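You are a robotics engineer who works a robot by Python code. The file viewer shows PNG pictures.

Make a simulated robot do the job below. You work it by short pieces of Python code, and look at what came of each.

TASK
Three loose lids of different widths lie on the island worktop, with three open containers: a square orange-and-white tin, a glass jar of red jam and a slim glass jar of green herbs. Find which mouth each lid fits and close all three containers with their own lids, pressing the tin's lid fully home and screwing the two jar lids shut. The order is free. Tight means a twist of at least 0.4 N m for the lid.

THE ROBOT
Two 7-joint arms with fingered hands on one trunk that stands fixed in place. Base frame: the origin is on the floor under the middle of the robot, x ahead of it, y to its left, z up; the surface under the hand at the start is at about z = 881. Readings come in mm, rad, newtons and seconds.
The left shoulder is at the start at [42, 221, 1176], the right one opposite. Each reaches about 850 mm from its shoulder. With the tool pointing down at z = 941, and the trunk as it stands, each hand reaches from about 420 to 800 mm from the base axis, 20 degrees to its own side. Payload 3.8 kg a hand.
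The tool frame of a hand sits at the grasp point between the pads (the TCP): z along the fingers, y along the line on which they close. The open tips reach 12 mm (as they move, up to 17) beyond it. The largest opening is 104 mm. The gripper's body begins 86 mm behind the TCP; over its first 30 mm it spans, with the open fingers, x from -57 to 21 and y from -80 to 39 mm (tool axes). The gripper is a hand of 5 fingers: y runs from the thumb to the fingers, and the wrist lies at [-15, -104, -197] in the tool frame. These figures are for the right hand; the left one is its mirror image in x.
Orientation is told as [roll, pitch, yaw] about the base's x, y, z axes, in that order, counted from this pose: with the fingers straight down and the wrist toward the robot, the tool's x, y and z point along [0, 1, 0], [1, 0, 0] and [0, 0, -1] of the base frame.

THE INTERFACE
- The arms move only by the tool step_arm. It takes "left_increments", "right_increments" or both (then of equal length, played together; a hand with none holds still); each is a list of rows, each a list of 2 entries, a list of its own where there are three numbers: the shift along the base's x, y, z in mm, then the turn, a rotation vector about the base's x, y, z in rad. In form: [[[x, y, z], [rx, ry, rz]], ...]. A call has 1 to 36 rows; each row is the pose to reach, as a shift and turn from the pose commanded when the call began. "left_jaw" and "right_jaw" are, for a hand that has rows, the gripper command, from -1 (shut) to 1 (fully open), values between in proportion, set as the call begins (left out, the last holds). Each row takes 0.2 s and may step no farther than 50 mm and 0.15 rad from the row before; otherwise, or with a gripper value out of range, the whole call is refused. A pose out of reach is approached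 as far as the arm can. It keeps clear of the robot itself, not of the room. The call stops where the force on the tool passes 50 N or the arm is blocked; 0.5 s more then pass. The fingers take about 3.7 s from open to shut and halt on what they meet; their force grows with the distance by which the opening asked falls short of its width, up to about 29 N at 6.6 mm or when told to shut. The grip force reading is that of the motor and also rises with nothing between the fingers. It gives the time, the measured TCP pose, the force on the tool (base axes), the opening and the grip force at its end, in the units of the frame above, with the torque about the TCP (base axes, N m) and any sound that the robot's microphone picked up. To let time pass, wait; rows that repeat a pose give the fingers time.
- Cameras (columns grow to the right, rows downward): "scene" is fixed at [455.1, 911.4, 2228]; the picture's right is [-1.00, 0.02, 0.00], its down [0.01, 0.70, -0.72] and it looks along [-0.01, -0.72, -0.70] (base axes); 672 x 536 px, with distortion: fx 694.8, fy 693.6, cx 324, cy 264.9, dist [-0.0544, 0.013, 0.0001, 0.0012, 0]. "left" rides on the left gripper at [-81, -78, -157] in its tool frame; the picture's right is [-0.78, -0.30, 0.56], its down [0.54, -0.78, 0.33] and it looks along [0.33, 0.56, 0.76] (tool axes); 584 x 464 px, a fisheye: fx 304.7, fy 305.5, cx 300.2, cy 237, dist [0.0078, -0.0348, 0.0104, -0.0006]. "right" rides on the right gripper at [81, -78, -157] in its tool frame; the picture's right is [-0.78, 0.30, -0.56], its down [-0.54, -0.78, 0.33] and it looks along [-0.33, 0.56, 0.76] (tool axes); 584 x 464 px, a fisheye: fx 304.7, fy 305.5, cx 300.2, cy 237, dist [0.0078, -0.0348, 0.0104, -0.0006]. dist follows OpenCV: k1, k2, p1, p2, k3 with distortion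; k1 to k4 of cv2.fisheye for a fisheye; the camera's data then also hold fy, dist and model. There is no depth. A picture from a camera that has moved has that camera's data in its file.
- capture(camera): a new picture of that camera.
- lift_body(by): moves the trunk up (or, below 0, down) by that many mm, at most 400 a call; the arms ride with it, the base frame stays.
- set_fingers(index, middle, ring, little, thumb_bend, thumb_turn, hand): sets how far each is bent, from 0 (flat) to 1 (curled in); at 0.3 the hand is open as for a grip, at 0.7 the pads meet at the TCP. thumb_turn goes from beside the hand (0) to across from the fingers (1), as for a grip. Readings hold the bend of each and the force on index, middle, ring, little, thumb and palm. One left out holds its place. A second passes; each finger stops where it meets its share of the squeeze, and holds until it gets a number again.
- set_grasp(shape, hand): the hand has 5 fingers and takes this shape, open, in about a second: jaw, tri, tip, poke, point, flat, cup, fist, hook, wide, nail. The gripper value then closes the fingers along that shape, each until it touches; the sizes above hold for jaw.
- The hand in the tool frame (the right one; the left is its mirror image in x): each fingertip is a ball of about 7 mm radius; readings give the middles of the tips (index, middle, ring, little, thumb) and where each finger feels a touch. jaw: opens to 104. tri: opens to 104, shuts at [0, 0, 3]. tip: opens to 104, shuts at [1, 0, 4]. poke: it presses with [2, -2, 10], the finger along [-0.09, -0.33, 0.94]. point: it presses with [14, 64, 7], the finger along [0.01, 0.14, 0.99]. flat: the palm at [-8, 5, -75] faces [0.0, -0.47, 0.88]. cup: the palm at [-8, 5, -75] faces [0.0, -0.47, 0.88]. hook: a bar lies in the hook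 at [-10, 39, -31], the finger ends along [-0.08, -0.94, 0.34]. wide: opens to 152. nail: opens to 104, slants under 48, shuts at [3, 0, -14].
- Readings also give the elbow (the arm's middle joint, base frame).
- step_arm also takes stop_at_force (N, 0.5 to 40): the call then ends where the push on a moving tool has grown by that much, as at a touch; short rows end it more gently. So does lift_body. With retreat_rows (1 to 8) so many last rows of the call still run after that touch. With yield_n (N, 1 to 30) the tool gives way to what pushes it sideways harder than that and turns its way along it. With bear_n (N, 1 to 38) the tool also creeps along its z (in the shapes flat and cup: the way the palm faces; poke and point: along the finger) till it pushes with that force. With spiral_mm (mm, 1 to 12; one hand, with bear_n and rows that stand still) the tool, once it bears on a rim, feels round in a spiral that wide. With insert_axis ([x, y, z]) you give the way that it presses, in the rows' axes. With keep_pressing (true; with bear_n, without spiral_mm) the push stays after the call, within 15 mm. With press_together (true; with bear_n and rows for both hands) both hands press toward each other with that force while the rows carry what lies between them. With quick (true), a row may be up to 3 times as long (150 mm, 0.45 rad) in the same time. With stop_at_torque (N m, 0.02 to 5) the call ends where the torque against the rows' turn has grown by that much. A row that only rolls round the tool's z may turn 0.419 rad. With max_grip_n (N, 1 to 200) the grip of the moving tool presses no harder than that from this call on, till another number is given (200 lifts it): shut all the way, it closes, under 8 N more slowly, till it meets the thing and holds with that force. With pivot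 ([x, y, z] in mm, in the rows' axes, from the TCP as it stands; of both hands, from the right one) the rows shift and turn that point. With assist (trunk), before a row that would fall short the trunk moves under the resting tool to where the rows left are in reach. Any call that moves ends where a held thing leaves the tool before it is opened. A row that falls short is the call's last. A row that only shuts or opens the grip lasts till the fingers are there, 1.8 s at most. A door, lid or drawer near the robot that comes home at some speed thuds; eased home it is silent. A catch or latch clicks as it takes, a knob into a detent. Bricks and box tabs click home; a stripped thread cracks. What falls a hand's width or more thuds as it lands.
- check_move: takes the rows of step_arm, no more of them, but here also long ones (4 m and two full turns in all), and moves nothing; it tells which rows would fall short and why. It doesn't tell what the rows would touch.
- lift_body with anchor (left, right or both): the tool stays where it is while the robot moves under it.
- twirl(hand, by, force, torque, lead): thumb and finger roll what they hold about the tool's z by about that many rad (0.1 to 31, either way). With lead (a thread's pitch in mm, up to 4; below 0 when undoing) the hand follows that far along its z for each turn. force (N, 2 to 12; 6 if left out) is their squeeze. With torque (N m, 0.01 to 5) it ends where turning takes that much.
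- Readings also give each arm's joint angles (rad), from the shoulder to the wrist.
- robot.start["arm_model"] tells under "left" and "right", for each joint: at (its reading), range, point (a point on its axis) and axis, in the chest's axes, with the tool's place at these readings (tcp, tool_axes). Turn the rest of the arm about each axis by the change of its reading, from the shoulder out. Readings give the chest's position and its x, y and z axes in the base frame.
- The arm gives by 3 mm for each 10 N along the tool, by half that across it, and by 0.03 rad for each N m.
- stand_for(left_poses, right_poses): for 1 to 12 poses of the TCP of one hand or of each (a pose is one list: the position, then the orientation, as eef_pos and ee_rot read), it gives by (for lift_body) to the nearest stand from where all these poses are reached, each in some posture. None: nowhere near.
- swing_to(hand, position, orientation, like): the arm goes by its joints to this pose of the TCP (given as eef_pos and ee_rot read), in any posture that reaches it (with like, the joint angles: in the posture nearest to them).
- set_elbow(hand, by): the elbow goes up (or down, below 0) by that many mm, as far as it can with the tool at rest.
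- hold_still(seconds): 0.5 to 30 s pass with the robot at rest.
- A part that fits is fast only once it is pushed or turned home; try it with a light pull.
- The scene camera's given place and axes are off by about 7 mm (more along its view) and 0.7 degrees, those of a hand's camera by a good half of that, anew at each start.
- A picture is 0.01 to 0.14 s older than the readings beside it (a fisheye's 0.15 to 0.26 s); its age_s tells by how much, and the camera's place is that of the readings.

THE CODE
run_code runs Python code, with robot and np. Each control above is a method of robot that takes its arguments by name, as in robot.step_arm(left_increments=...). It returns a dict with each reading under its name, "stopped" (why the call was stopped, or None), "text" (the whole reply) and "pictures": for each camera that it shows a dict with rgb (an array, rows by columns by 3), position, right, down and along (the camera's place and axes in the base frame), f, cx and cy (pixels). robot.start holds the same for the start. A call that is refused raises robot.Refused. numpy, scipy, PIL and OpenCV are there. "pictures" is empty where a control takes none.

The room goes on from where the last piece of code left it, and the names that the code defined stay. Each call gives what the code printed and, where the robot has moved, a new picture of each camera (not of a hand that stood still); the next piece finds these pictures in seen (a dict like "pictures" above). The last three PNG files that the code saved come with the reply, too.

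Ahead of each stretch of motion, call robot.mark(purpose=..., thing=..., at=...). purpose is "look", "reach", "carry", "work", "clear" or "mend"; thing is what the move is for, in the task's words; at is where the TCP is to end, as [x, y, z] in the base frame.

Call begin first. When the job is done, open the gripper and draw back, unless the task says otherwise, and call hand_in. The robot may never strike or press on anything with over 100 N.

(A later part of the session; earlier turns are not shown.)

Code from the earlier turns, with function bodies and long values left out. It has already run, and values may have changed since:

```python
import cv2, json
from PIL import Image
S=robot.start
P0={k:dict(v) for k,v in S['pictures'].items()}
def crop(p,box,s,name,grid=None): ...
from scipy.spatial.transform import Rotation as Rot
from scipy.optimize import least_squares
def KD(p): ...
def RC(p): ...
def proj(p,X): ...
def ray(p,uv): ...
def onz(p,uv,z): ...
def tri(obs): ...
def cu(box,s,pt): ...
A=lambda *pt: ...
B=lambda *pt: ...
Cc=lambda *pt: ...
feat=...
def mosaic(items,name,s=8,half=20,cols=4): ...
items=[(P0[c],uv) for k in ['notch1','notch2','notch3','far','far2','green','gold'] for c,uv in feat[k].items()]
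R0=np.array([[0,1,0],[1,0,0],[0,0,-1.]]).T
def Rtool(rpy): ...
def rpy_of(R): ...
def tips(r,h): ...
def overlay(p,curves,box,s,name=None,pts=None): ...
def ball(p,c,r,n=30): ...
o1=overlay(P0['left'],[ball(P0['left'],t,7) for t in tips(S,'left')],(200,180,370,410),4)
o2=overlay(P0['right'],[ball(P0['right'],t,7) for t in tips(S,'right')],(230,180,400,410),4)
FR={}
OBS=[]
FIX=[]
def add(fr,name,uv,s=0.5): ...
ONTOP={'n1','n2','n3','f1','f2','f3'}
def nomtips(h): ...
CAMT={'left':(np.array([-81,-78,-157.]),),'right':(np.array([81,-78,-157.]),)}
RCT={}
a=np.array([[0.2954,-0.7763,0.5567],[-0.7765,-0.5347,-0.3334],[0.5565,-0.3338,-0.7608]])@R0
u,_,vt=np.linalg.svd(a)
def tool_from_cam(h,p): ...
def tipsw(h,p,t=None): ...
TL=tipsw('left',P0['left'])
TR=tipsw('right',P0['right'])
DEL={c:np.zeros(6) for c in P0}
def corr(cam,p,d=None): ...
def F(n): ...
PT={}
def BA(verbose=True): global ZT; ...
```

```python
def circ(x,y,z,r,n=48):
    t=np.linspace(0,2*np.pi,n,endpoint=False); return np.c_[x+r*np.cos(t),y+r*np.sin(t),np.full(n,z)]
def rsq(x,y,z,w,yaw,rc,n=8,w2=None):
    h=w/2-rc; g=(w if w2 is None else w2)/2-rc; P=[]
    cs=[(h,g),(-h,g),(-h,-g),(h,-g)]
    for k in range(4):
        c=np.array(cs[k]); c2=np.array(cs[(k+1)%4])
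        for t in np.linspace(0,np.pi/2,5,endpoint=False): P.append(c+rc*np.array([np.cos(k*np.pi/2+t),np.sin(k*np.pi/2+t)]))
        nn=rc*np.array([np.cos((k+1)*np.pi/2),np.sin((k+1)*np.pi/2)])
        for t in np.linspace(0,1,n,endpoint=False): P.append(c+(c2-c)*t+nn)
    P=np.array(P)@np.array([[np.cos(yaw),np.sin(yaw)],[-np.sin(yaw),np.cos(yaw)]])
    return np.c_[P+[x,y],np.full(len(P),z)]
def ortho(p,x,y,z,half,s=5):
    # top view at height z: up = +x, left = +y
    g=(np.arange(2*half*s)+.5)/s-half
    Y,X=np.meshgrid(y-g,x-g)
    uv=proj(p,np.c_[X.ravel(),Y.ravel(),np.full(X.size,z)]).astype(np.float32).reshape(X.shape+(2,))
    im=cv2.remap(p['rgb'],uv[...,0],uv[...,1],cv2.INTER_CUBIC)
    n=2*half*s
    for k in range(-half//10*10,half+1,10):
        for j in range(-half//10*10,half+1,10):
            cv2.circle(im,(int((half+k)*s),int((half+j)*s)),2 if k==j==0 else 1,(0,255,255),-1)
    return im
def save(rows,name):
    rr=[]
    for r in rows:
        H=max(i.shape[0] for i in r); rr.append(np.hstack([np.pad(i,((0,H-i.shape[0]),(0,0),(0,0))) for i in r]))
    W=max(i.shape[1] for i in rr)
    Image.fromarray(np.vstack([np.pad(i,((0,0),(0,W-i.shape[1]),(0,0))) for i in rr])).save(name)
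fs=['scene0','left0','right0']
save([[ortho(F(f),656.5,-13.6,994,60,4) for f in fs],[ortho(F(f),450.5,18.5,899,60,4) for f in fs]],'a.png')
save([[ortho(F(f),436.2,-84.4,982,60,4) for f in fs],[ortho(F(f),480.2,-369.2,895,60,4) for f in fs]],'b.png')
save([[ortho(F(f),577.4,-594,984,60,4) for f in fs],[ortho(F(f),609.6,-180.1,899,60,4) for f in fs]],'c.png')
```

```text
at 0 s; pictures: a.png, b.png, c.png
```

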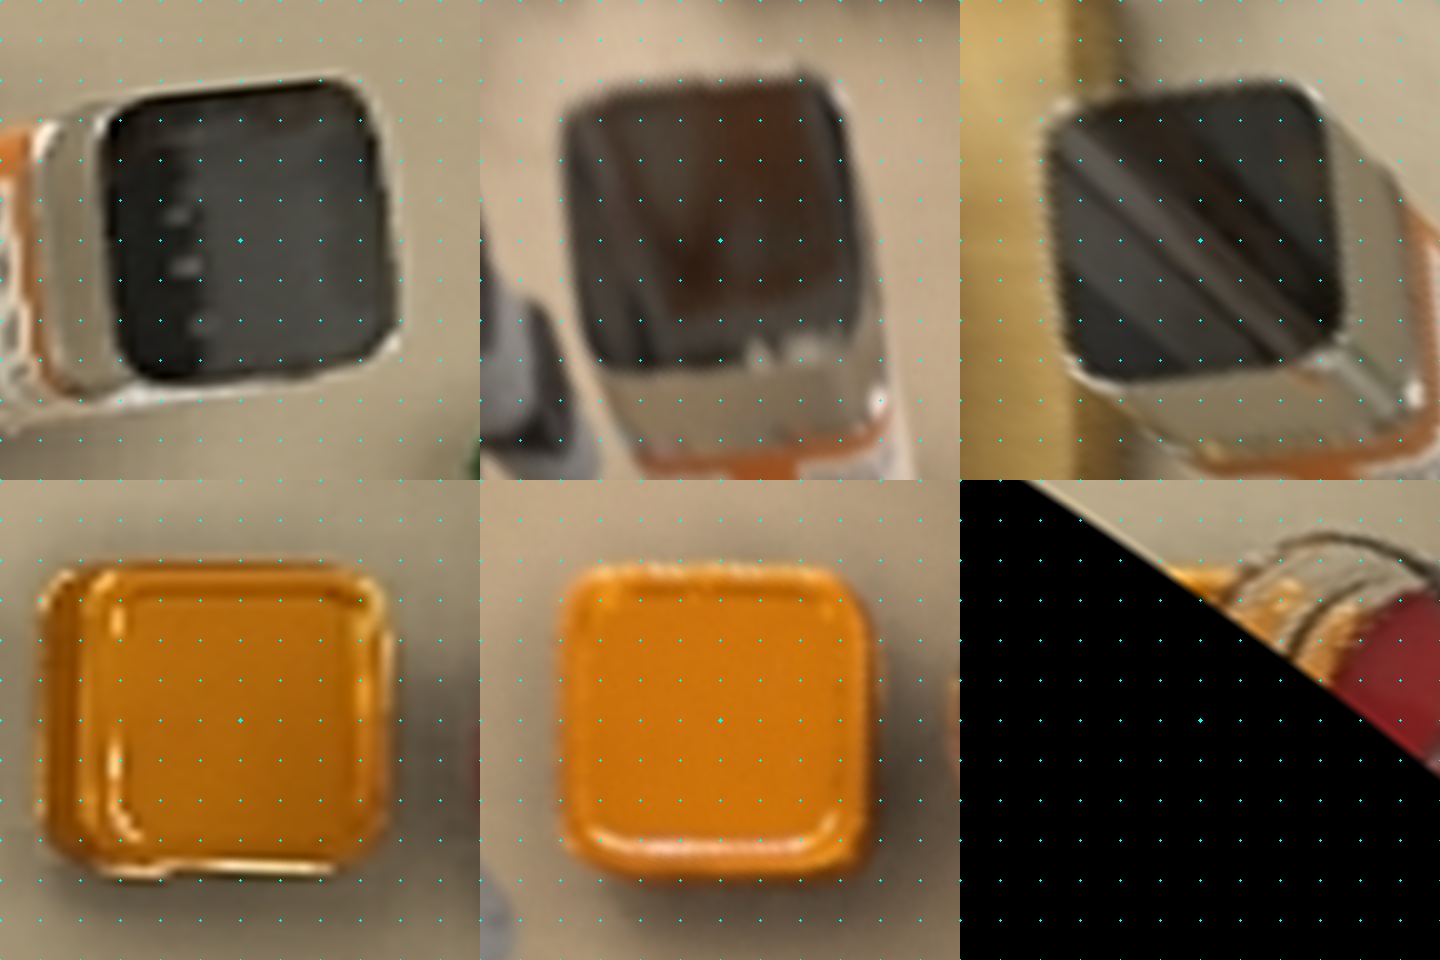

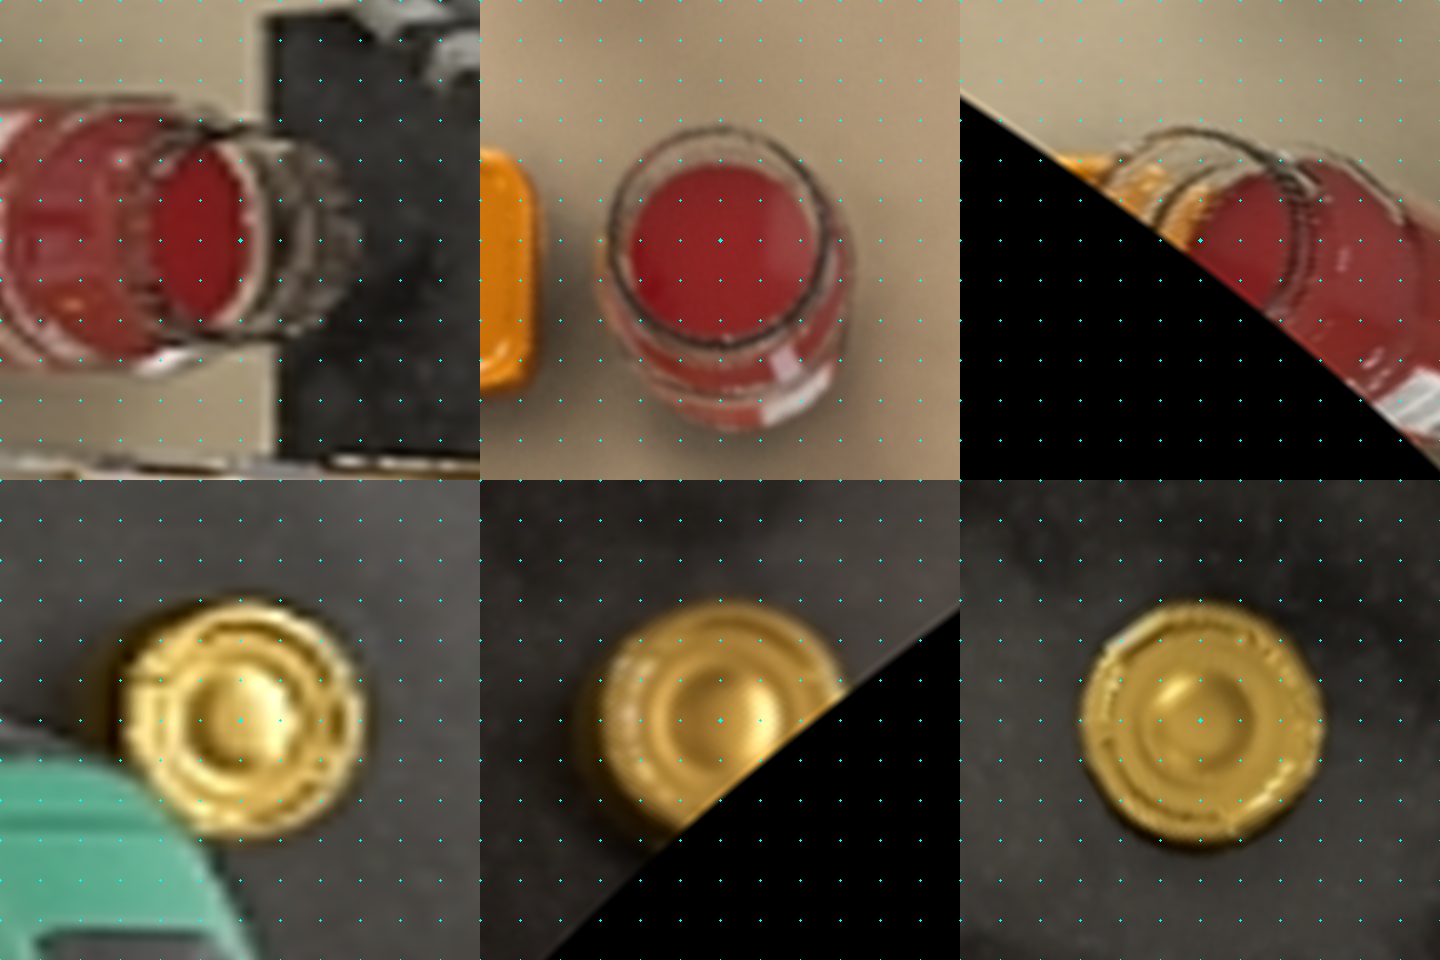

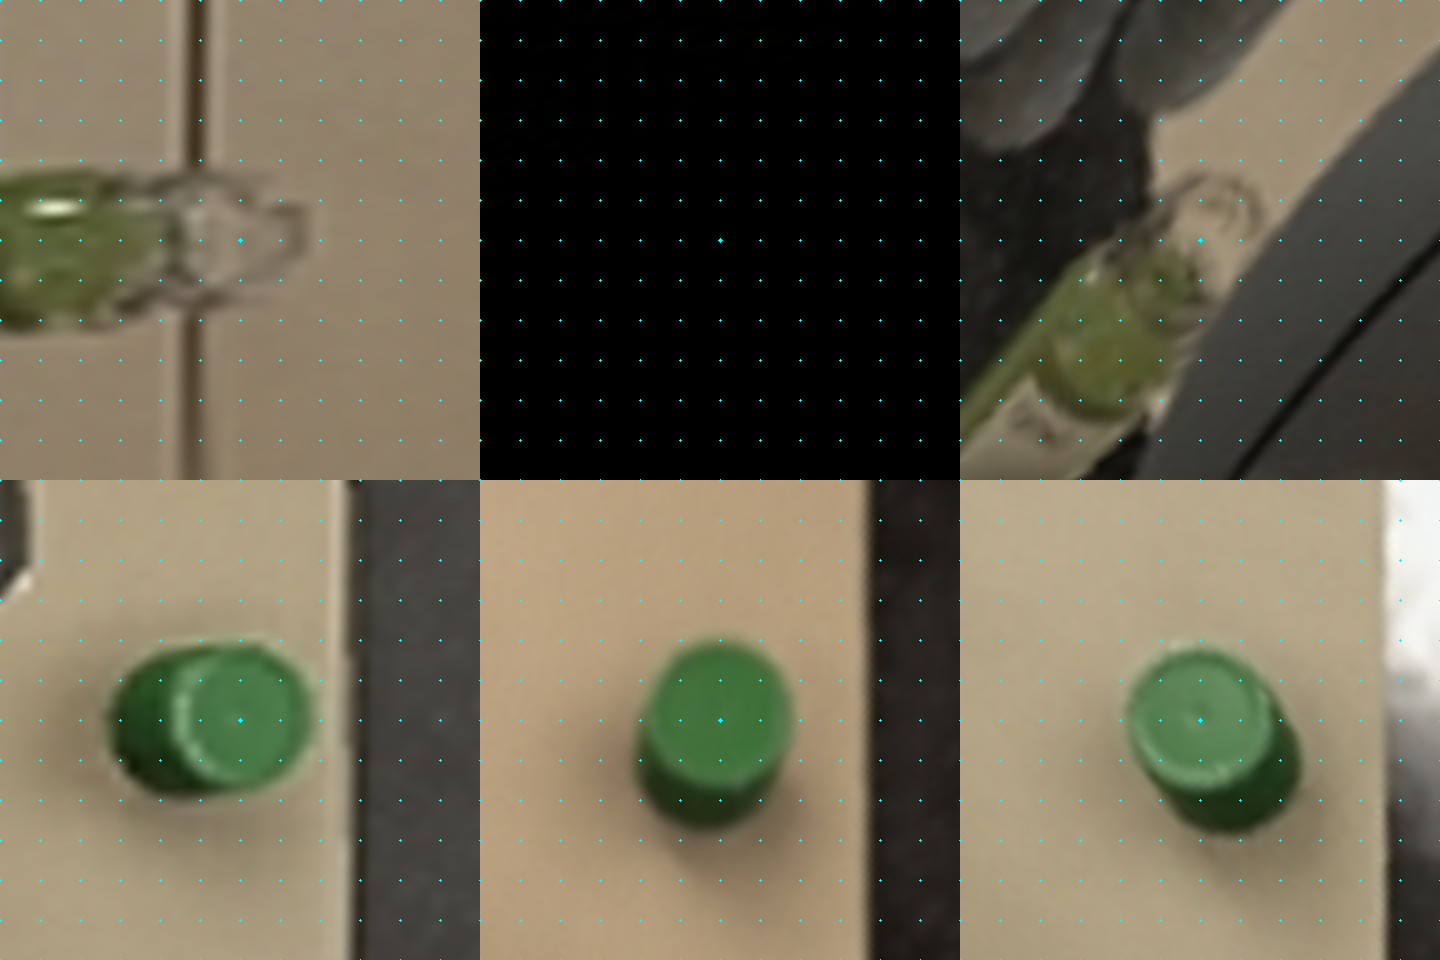

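```python
from scipy.interpolate import PchipInterpolator, CubicSpline
LAST=S
CMD={h:(tool_from_cam(h,P0[h])[0]*.5+np.array(S[h+'_eef_pos'])*.5,Rtool([0,0,0])) for h in ['left','right']}
def down(yaw): return Rtool([0,0,yaw])
def side(h,psi,phi):
    psi,phi=np.radians([psi,phi])
    z=np.array([np.cos(psi)*np.cos(phi),np.sin(psi)*np.cos(phi),-np.sin(phi)])
    up=np.array([np.cos(psi)*np.sin(phi),np.sin(psi)*np.sin(phi),np.cos(phi)])
    x=up if h=='right' else -up
    return np.c_[x,np.cross(z,x),z]
def plan(h,wps,v=40,w=0.12,n=None,start=None):
    p0,Rr=CMD[h] if start is None else start
    Q=[np.zeros(6)]
    for p,R in wps:
        Q.append(np.r_[np.array(p,float)-p0,Q[-1][3:] if R is None else Rot.from_matrix(R@Rr.T).as_rotvec()])
    Q=np.array(Q); d=np.diff(Q,axis=0)
    L=np.r_[0,np.cumsum(np.maximum(np.maximum(np.linalg.norm(d[:,:3],axis=1)/v,np.linalg.norm(d[:,3:],axis=1)/w),1e-3))]
    f=PchipInterpolator(L,Q)
    N=n or max(2,int(np.ceil(L[-1]*1.25)))
    while True:
        t=(np.arange(N)+.5)/N; vel=np.minimum(1,np.minimum(t,1-t)/0.2+0.1); s=np.cumsum(vel)/vel.sum()*L[-1]
        q=f(s); dd=np.diff(np.vstack([np.zeros(6),q]),axis=0)
        if n or (np.linalg.norm(dd[:,:3],axis=1).max()<49 and np.linalg.norm(dd[:,3:],axis=1).max()<0.147): break
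        N+=1
    return [[r[:3].tolist(),r[3:].tolist()] for r in q]
def show(r,hs=('left','right')):
    print('t',r['time_s'],'stopped:',r['stopped'])
    for h in hs:
        print(h,'pos',r[h+'_eef_pos'],'rot',np.round(r[h+'_ee_rot'],3).tolist(),'F',r[h+'_force'],'M',r[h+'_moment'],'open',r[h+'_opening'],'grip',r[h+'_finger_force'])
        print('   ff',r[h+'_finger forces'],'tips',np.array(r[h+'_fingertips']).tolist(),'q',r[h+'_joint angles'],'elbow',r[h+'_elbow'])
    known=set(S.keys())
    for l in r['text'].split('\n'):
        if l.split(':')[0] not in known: print('  |',l)
def step(rows,**kw):
    global LAST
    r=robot.step_arm(**{h+'_increments':x for h,x in rows.items()},**kw); LAST=r
    for h,x in rows.items():
        if r['stopped'] or any(k in kw for k in ['bear_n','yield_n']):
            CMD[h]=(np.array(r[h+'_eef_pos'],float),Rtool(r[h+'_ee_rot']))
        else:
            CMD[h]=(CMD[h][0]+x[-1][0],Rot.from_rotvec(x[-1][1]).as_matrix()@CMD[h][1])
    show(r,list(rows)); 
    for h in rows: print('   cmd',h,CMD[h][0],np.round(rpy_of(CMD[h][1]),3).tolist())
    return r
def go(v=40,w=0.12,hold=0,n=None,**kw):
    W={h:kw.pop(h) for h in ['left','right'] if h in kw}
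    N=n or max(len(plan(h,x,v,w)) for h,x in W.items())
    rows={h:plan(h,x,v,w,N) for h,x in W.items()}
    rows={h:x+[x[-1]]*hold for h,x in rows.items()}
    return step(rows,**kw)
def chk(**W):
    rows={h+'_increments':[[(np.array(p,float)-CMD[h][0]).tolist(),Rot.from_matrix(R@CMD[h][1].T).as_rotvec().tolist()] for p,R in x] for h,x in W.items()}
    r=robot.check_move(**rows); print(r['text']); return r
def jaw(o): return float(np.clip(o/52-1,-1,1))
chk(left=[((450,16,960),down(0)),((450,16,897),down(0)),((470,16,1040),down(0)),((659,-16,1040),down(.1)),((659,-16,995),down(.1)),((659,-16,1060),down(.1)),((470,60,1000),side('left',-90,30)),((437,20,935),side('left',-90,15)),((437,-84,932),side('left',-90,15))])
chk(right=[((480,-369,897),down(0.4)),((480,-369,1030),down(0.4)),((437,-84,1030),down(0.9)),((437,-84,985),down(0.9)),((437,-84,985),down(1.8)),((437,-84,985),down(0)),((437,-84,985),down(-.6)),((437,-84,1050),down(0.5)),((500,-600,1000),side('right',40,30)),((577,-594,932),side('right',40,15)),((520,-230,932),side('right',70,15))])
print(robot.stand_for(left_poses=[[577,-594,990,0,0,-1.0]])['text'])
print(robot.stand_for(left_poses=[[577,-594,935]+rpy_of(side('left',-85,15)).tolist()])['text'])
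```

```text
every row is in reach
left fingertips at the last pose, as now bent (base frame): [[495.0, -89.0, 937.0], [496.0, -86.0, 920.0], [497.0, -77.0, 905.0], [494.0, -55.0, 895.0], [378.0, -86.0, 931.0]]
right hand would fall short: row 7, 8, 10, 11 (row 7: the arm would meet the other arm; short by 0.0 mm and 0.262 rad; another posture of the arm reaches the last pose; with assist the robot looks for a place from which the rows are in reach)
right fingertips at the last pose, as now bent (base frame): [[576.0, -246.0, 938.0], [575.0, -249.0, 921.0], [573.0, -257.0, 905.0], [563.0, -277.0, 896.0], [465.0, -208.0, 932.0]]
by: None
by: None
at 0 s; pictures: scene
```

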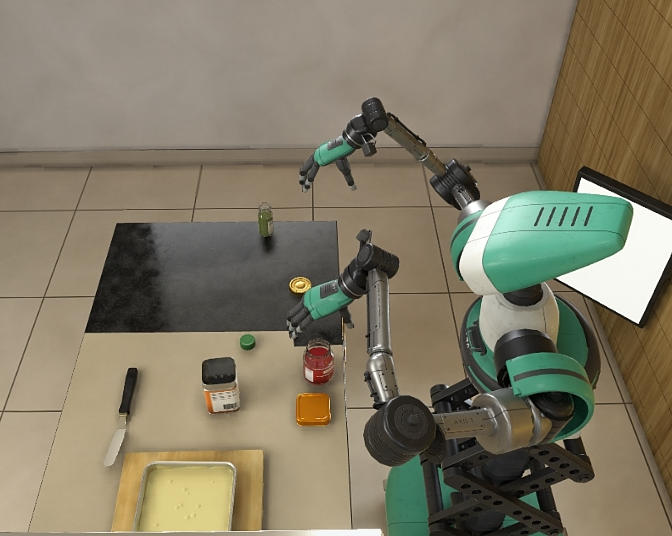

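```python
robot.mark(purpose='reach',thing="the tin's orange lid",at=[451,16,897])
r=go(left=[((451,16,975),down(0)),((451,16,930),down(0))],left_jaw=jaw(95))
print(r['pictures'].keys())
```

```text
t 1.9 stopped: None
left pos [451.6, 14.6, 929.6] rot [0.001, 0.0, 0.001] F [0.1, -0.6, -0.2] M [-0.03, -0.04, -0.01] open 95.1 grip 0.2
   ff [0.0, 0.0, 0.0, 0.1, 0.0, 0.0] tips [[-6.6, 52.9, 3.3], [10.4, 53.6, 4.2], [27.9, 56.1, -0.6], [43.0, 51.3, -16.0], [-0.1, -54.5, 3.6]] q [1.632, 0.574, -1.676, 2.091, -2.321, 1.47, -1.552] elbow [303.1, 354.3, 1157.6]
  | left joints allow a turn about the tool's z of: [1.047, -5.061]
   cmd left [451.  16. 930.] [0.0, 0.0, 0.0]
dict_keys([])
at 2 s; pictures: scene, left
```

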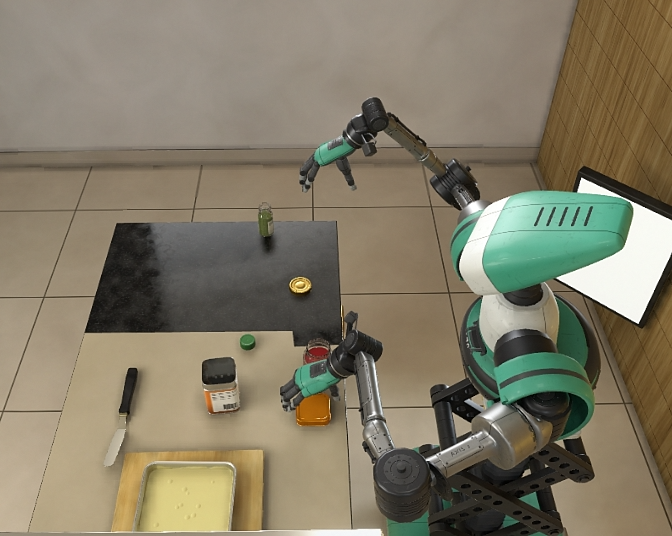

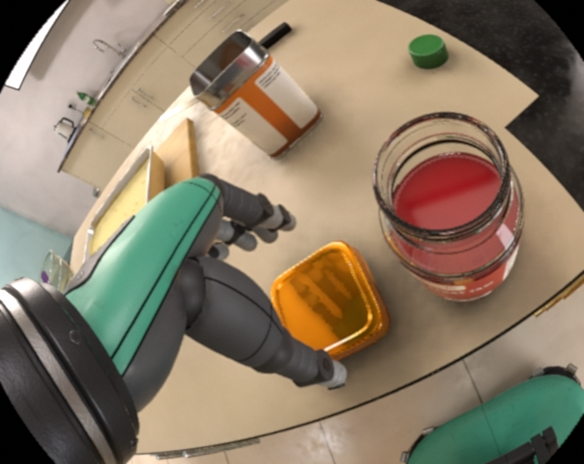

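```python
def snap(name,cam):
    r=robot.capture(camera=cam); FR[name]=(cam,r['pictures'][cam])
    if cam!='scene':
        t,Rt=tool_from_cam(cam,FR[name][1]); print(name,'tool',t,np.round(rpy_of(Rt),4).tolist())
    return r
t,Rt=tool_from_cam('left',seen['left']); print(t,np.round(rpy_of(Rt),4).tolist())
snap('left1','left'); snap('scene1','scene')
p=F('left1')
mosaic([(p,proj(p,PT[n])[0]) for n in ['n1','n2','green']]+[(F('scene1'),proj(F('scene1'),PT[n])[0]) for n in ['n1','n2','gold']],'a.png',s=8,half=24,cols=3)
overlay(p,[rsq(658.7,-13,996,73,.105,13),rsq(658.7,-13,881,75,.105,13),rsq(450.7,19.3,896,77,0,14),rsq(450.7,19.3,881,77,0,14),circ(436.7,-84.3,982,28),circ(436.7,-84.3,881,34),circ(610.5,-180,900,18.5),circ(610.5,-180,881,18.5)],(170,10,550,400),3,'b.png');
```

```text
[450.91  16.29 929.2 ] [0.0005, 0.003, 0.0002]
left1 tool [450.91  16.29 929.2 ] [0.0005, 0.003, 0.0002]
at 2 s; pictures: a.png, b.png
```

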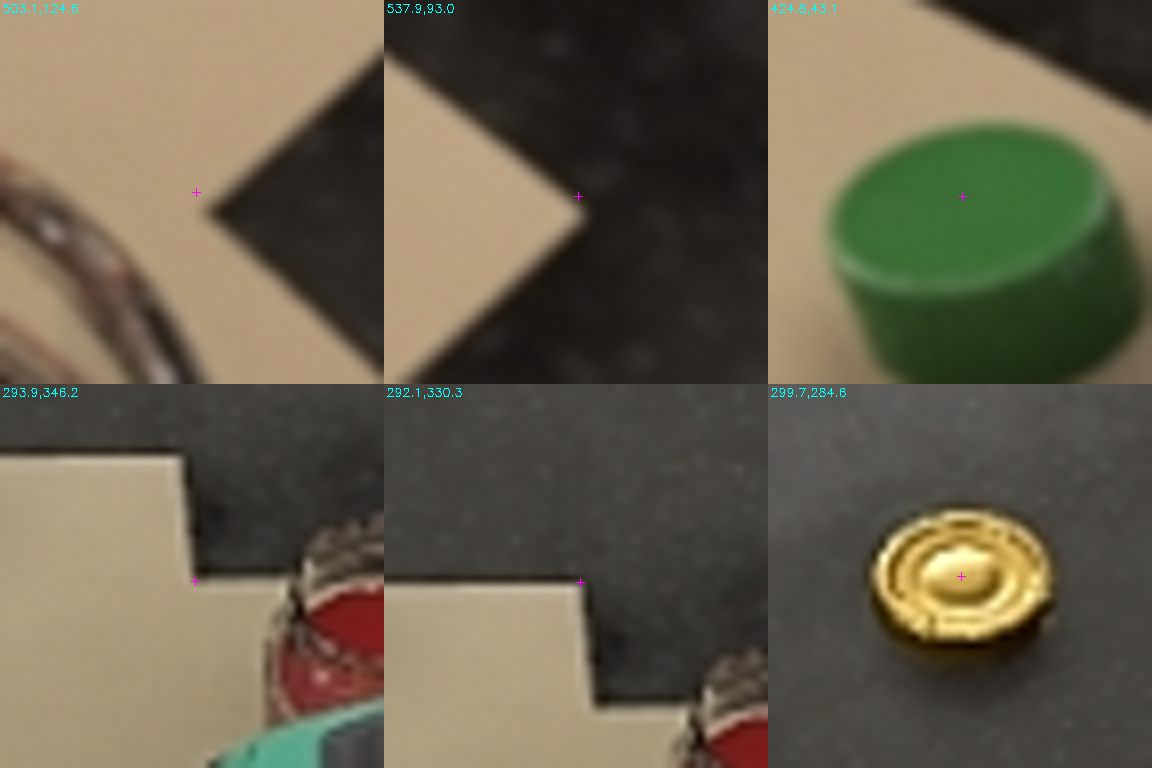

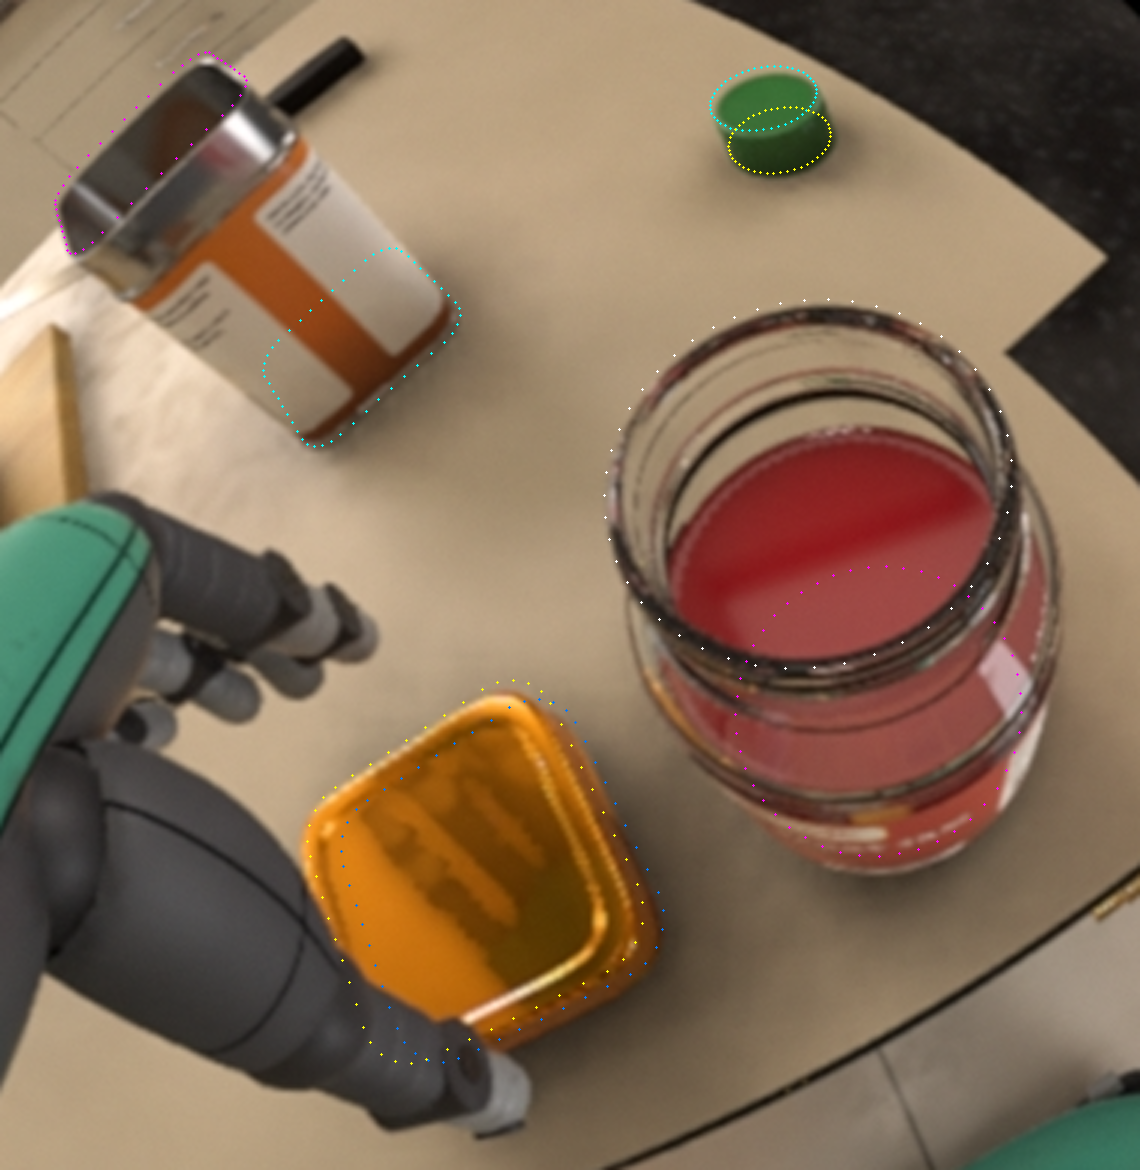

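```python
def fuse(h,p,r,cmd=None):
    t,Rt=tool_from_cam(h,p); T=[t,np.array(r[h+'_eef_pos'])]; Rs=[Rt,Rtool(r[h+'_ee_rot'])]
    if cmd is not None: T.append(cmd[0]); Rs.append(cmd[1])
    t=np.mean(T,axis=0); Rt=Rot.from_matrix(np.array(Rs)).mean().as_matrix()
    q=dict(p); q['position']=t+Rt@CAMT[h][0]; q['right'],q['down'],q['along']=RCT[h]@Rt.T; q['tool']=(t,Rt); q['tips']=np.array(r[h+'_fingertips'])
    return q
def snap(name,cam,usecmd=False):
    r=robot.capture(camera=cam); p=r['pictures'][cam]
    if cam!='scene':
        p=fuse(cam,p,LAST,CMD[cam] if usecmd else None); print(name,'tool',p['tool'][0],np.round(rpy_of(p['tool'][1]),4).tolist())
    FR[name]=(cam,p); return F(name)
for h in ['left','right']: FR[h+'0']=(h,fuse(h,P0[h],S,(tool_from_cam(h,P0[h])[0]*.5+np.array(S[h+'_eef_pos'])*.5,down(0))))
snap('left1','left',True)
TL=FR['left0'][1]['tool'][0]+nomtips('left')@FR['left0'][1]['tool'][1].T
TR=FR['right0'][1]['tool'][0]+nomtips('right')@FR['right0'][1]['tool'][1].T
FIX.clear()
for i,pt in {0:(333,142),1:(266,196),2:(186,233),4:(545,800)}.items(): FIX.append(('left0',TL[i],cu((200,180),4,pt),1.5))
for i,pt in {0:(992,143),1:(1063,199),2:(1141,231),4:(792,795)}.items(): FIX.append(('right0',TR[i],cu((230,180),4,(pt[0]-680,pt[1])),1.5))
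for X,pt in [(TR[0],(208,182)),(TR[4],(497,168)),(TL[4],(485,995)),(TL[2],(143,1058))]: FIX.append(('scene0',X,cu((270,160),6,pt),0.7))
add('left1','n1',(504.2,127.2));add('left1','n2',(539.1,95.1));add('left1','green',(425.7,44.4),.8)
add('scene0','n2',(292.1,330.4))
add('left1','jam',cu((170,10),3,(812,480)),1.0);add('left0','jam',feat['jam']['left'],.7);add('scene0','jam',feat['jam']['scene'],.7)
BA()
fs=['scene1','left0','left1']
save([[ortho(F(f),658.5,-13,996,50,5) for f in fs],[ortho(F(f),450,19.5,896,50,5) for f in fs]],'a.png')
```

```text
left1 tool [451.17  15.63 929.6 ] [0.0005, 0.001, 0.0004]
left0 tip [0.78 0.04]
left0 tip [ 1.08 -0.2 ]
left0 tip [ 1.1  -0.11]
left0 tip [-2.34  0.66]
right0 tip [ 0.24 -0.09]
right0 tip [-0.88 -1.03]
right0 tip [-0.27  0.14]
right0 tip [0.48 1.29]
scene0 tip [-0.04 -0.16]
scene0 tip [ 0.13 -0.07]
scene0 tip [ 0.03 -0.11]
scene0 tip [-0.83 -0.12]
scene [-0.72  2.12 -2.3 ] [ 0.17 -0.56  0.12] sd [4.61 4.33 4.19] [0.15 0.16 0.14]
left [0.6  2.22 2.01] [ 0.18 -0.46 -0.08] sd [0.77 0.68 0.95] [0.13 0.13 0.14]
right [3.3  1.83 0.92] [ 0.26 -0.17 -0.31] sd [0.86 0.93 1.29] [0.17 0.17 0.13]
zt 881.3619912595678 cost 9.957931475527886
f1 [1023.7  -221.99  881.33] [2.36 1.77 0.88]
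f2 [1025.35 -644.5   881.38] [2.87 2.76 0.88]
gold [ 479.92 -368.94  895.56] [1.39 1.46 2.67]
green [ 608.73 -179.72  899.04] [1.54 1.11 1.53]
jam [435.31 -84.49 981.13] [1.05 0.79 1.78]
n1 [ 494.19 -170.68  881.38] [0.84 0.89 0.87]
n2 [ 499.23 -222.1   881.39] [0.88 1.   0.86]
n3 [ 375.06 -175.83  881.35] [1.04 1.13 0.88]
at 2 s; pictures: a.png
```

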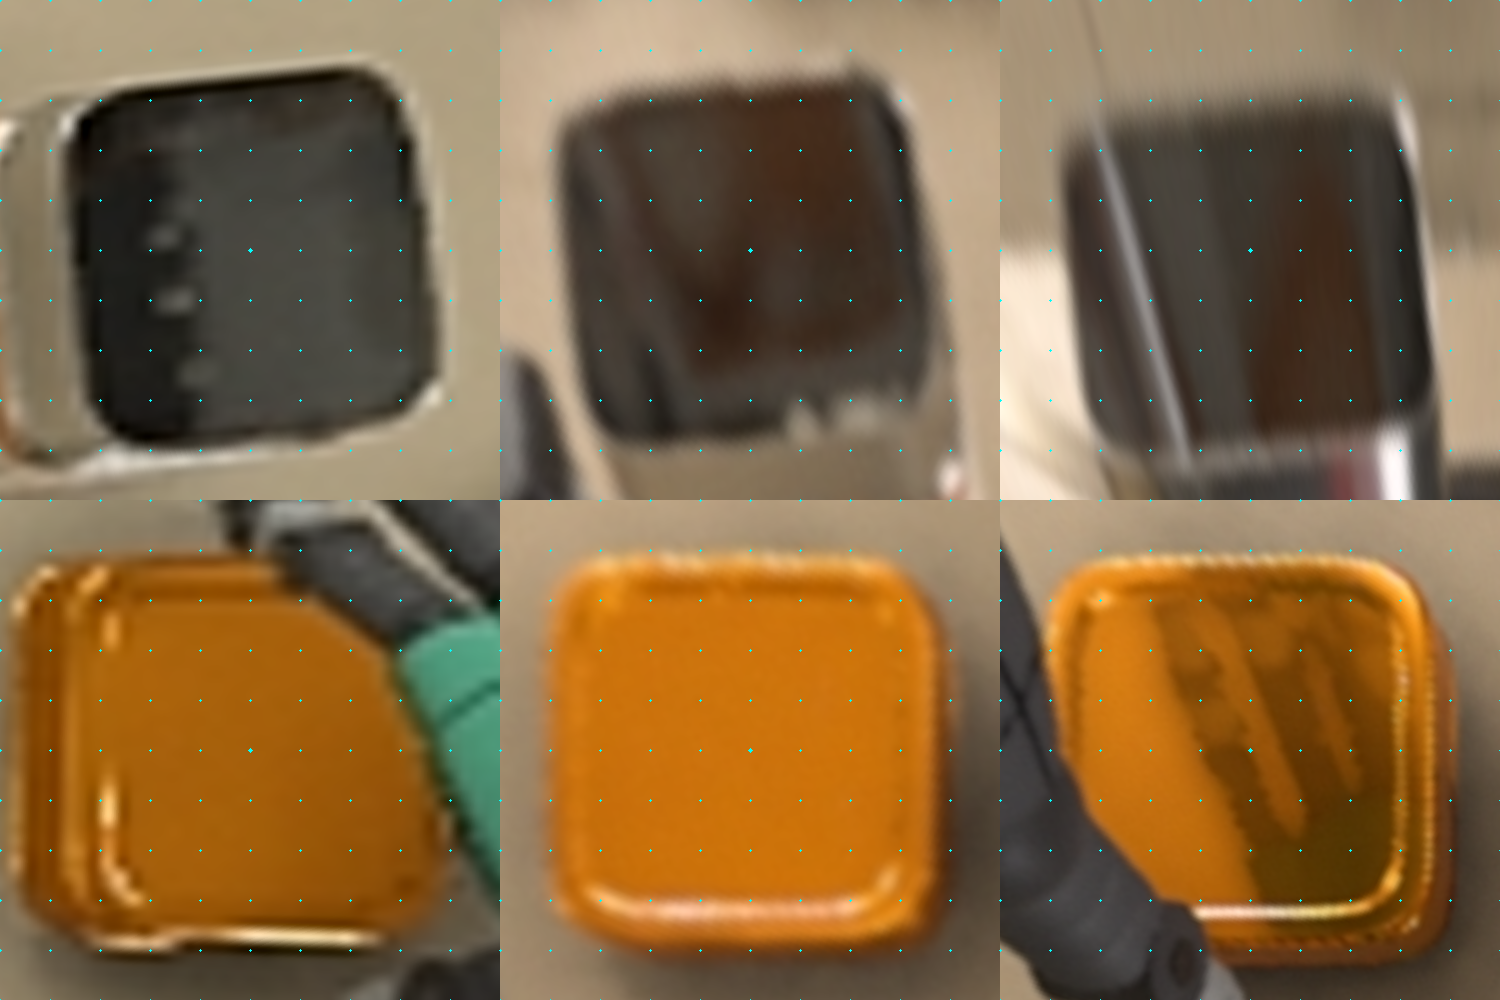

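```python
robot.mark(purpose='reach',thing="the tin's orange lid",at=[449.5,18,895])
r=go(left=[((449.5,18,895),down(-0.005))],v=10,stop_at_force=5)
if not r['stopped']:
    r=step({'left':[[[0,0,0],[0,0,0]]]},left_jaw=-1)
```

```text
t 3.8 stopped: None
left pos [449.1, 16.8, 894.5] rot [0.003, 0.002, -0.006] F [-0.4, -0.2, 0.6] M [0.01, 0.02, -0.03] open 95.1 grip 0.0
   ff [0.0, 0.1, 0.1, 0.0, 0.0, 0.0] tips [[-6.6, 52.9, 3.3], [10.4, 53.6, 4.2], [27.9, 56.1, -0.6], [43.0, 51.3, -16.0], [-0.1, -54.5, 3.6]] q [1.58, 0.574, -1.73, 2.079, -2.403, 1.424, -1.525] elbow [299.7, 354.7, 1143.4]
  | left joints allow a turn about the tool's z of: [1.047, -5.061]
   cmd left [449.5  18.  895. ] [0.0, 0.0, -0.005]
t 5.3 stopped: None
left pos [449.1, 16.9, 894.6] rot [0.003, 0.002, -0.006] F [0.2, -0.7, 0.4] M [0.0, 0.02, 0.01] open 82.3 grip 29.2
   ff [10.9, 10.2, 4.3, 0.0, 25.5, 0.1] tips [[-7.4, 47.9, 6.6], [11.4, 47.1, 4.7], [27.8, 45.0, 0.4], [42.8, 46.0, -14.2], [-2.6, -42.9, 4.1]] q [1.58, 0.574, -1.73, 2.08, -2.403, 1.424, -1.525] elbow [299.7, 354.7, 1143.4]
  | left_mean force: [-0.12, 0.0, 0.12]
  | left_touch: [[-6.0, 43.0, -0.4], [10.9, 42.3, 4.2], [25.6, 41.2, -0.1], -, [-2.0, -38.0, 4.1]]
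  | right_mean force: [-0.12, -0.07, -0.02]
  | left joints allow a turn about the tool's z of: [1.047, -5.061]
   cmd left [449.5  18.  895. ] [0.0, 0.0, -0.005]
at 5 s; pictures: scene, left
```

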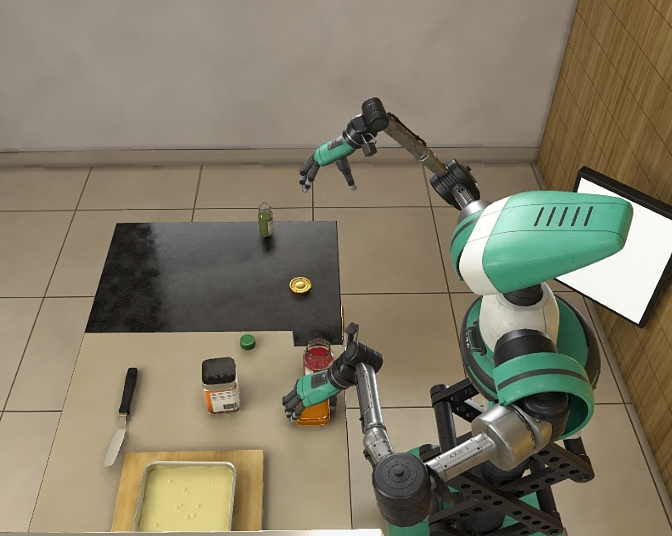

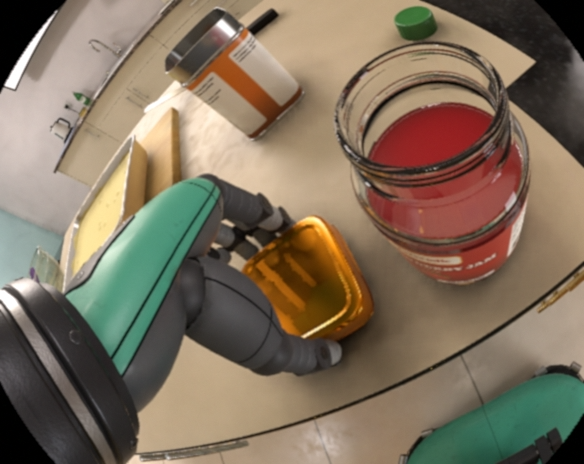

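```python
p=snap('left2','left',True); snap('scene2','scene')
save([[ortho(F(f),450,19.5,896,55,6) for f in ['scene2','left2']]],'a.png')
overlay(p,[rsq(657.5,-13,994.5,73,.105,13),rsq(657.5,-13,881,73,.105,13),rsq(451.5,20,896,77,.06,14),rsq(451.5,20,881,77,.06,14),circ(435.3,-84.5,981,27.7),circ(435.3,-84.5,881,34),circ(609.5,-180,900,18.5),circ(609.5,-180,881,18.5)],(150,0,550,390),3,'b.png');
```

```text
left2 tool [449.46  17.25 894.69] [0.0013, 0.0011, -0.0061]
at 5 s; pictures: a.png, b.png
```

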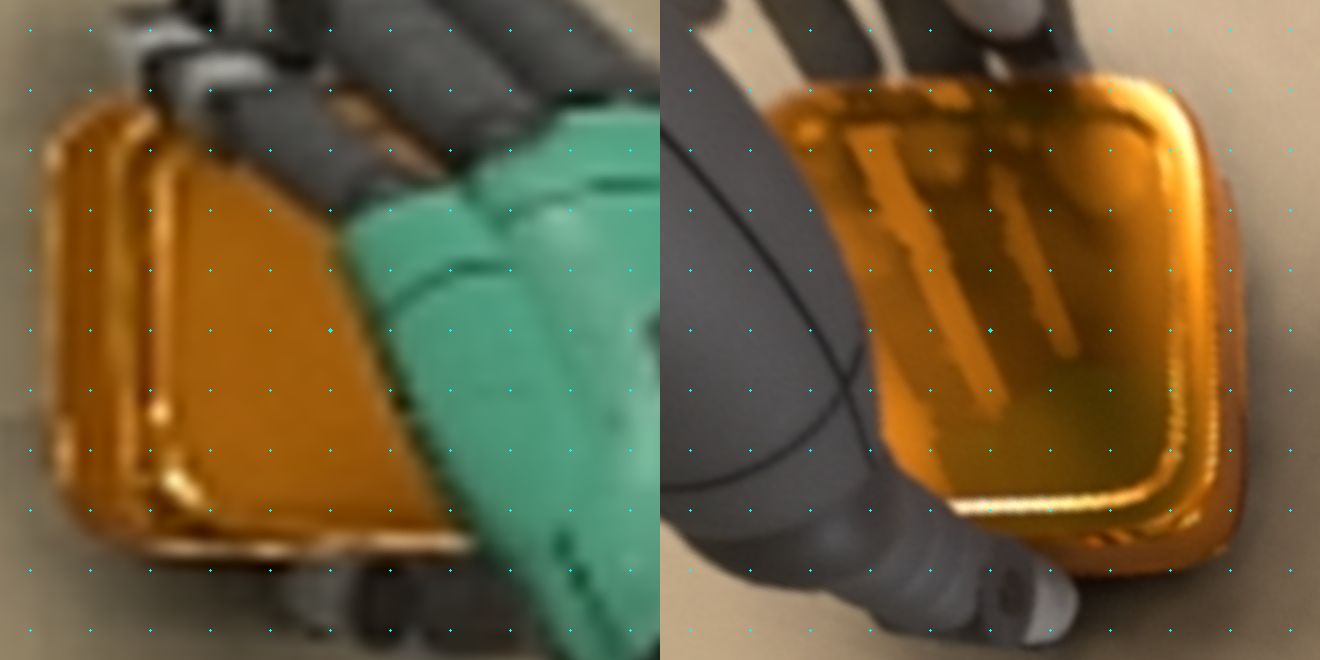

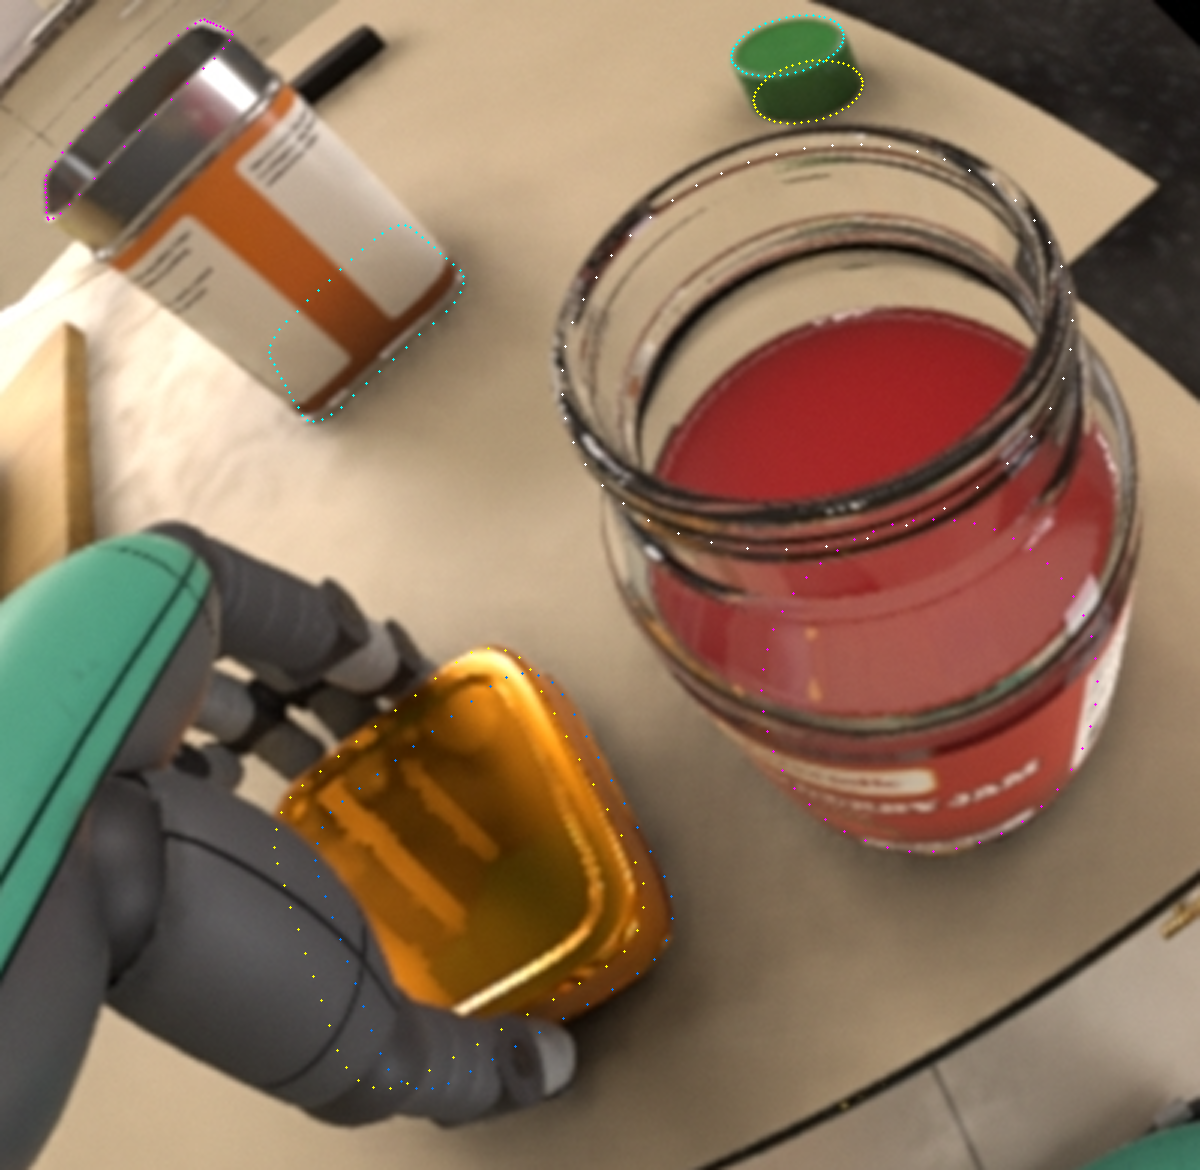

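```python
robot.mark(purpose='carry',thing="the tin's orange lid",at=[655,-16,1008])
r=go(left=[((451,18,940),down(-0.005)),((520,10,1030),down(0.02)),((620,-11,1045),down(0.05)),((655.1,-16.1,1028),down(0.058))],v=32)
p=snap('left3','left',True); snap('scene3','scene'); snap('right3','right')
def lidcurves(p,off,yaw,zb,h,w,rc):
    t,Rt=p['tool']
    return [t+(rsq(off[0],off[1],z,w,-yaw,rc))@Rt.T for z in (zb,zb-h)]
overlay(p,[rsq(657.5,-13,994.5,73,.108,13),rsq(657.5,-13,881,73,.108,13)]+lidcurves(p,(3,2.6),.05,13.4,15,77,14),(220,190,430,400),5,'b.png')
crop(p,(220,190,430,400),5,'a.png');
```

```text
t 8.3 stopped: None
left pos [655.7, -16.4, 1027.6] rot [0.001, 0.002, 0.06] F [0.1, 0.3, 0.7] M [0.0, 0.01, -0.03] open 78.8 grip 28.7
   ff [10.1, 10.6, 5.3, 0.0, 26.1, 0.0] tips [[-7.4, 47.9, 6.6], [11.4, 47.1, 4.7], [27.0, 46.3, -0.4], [42.8, 46.0, -14.2], [-0.9, -42.8, 2.7]] q [1.758, 0.166, -1.538, 1.107, -2.08, 1.306, -2.082] elbow [333.4, 239.4, 1200.0]
  | left_touch: [[-6.2, 42.8, -1.0], [10.9, 42.5, 3.6], [26.4, 41.0, -0.6], -, [-0.4, -39.4, 2.7]]
  | left joints allow a turn about the tool's z of: [0.698, -0.698]
   cmd left [ 655.1  -16.1 1028. ] [0.0, 0.0, 0.058]
left3 tool [ 655.35  -15.88 1028.05] [0.0017, 0.0006, 0.0592]
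right3 tool [ 404.95 -436.65 1170.17] [-0.0008, 0.0008, 0.0003]
at 8 s; pictures: scene, left, b.png, a.png
```

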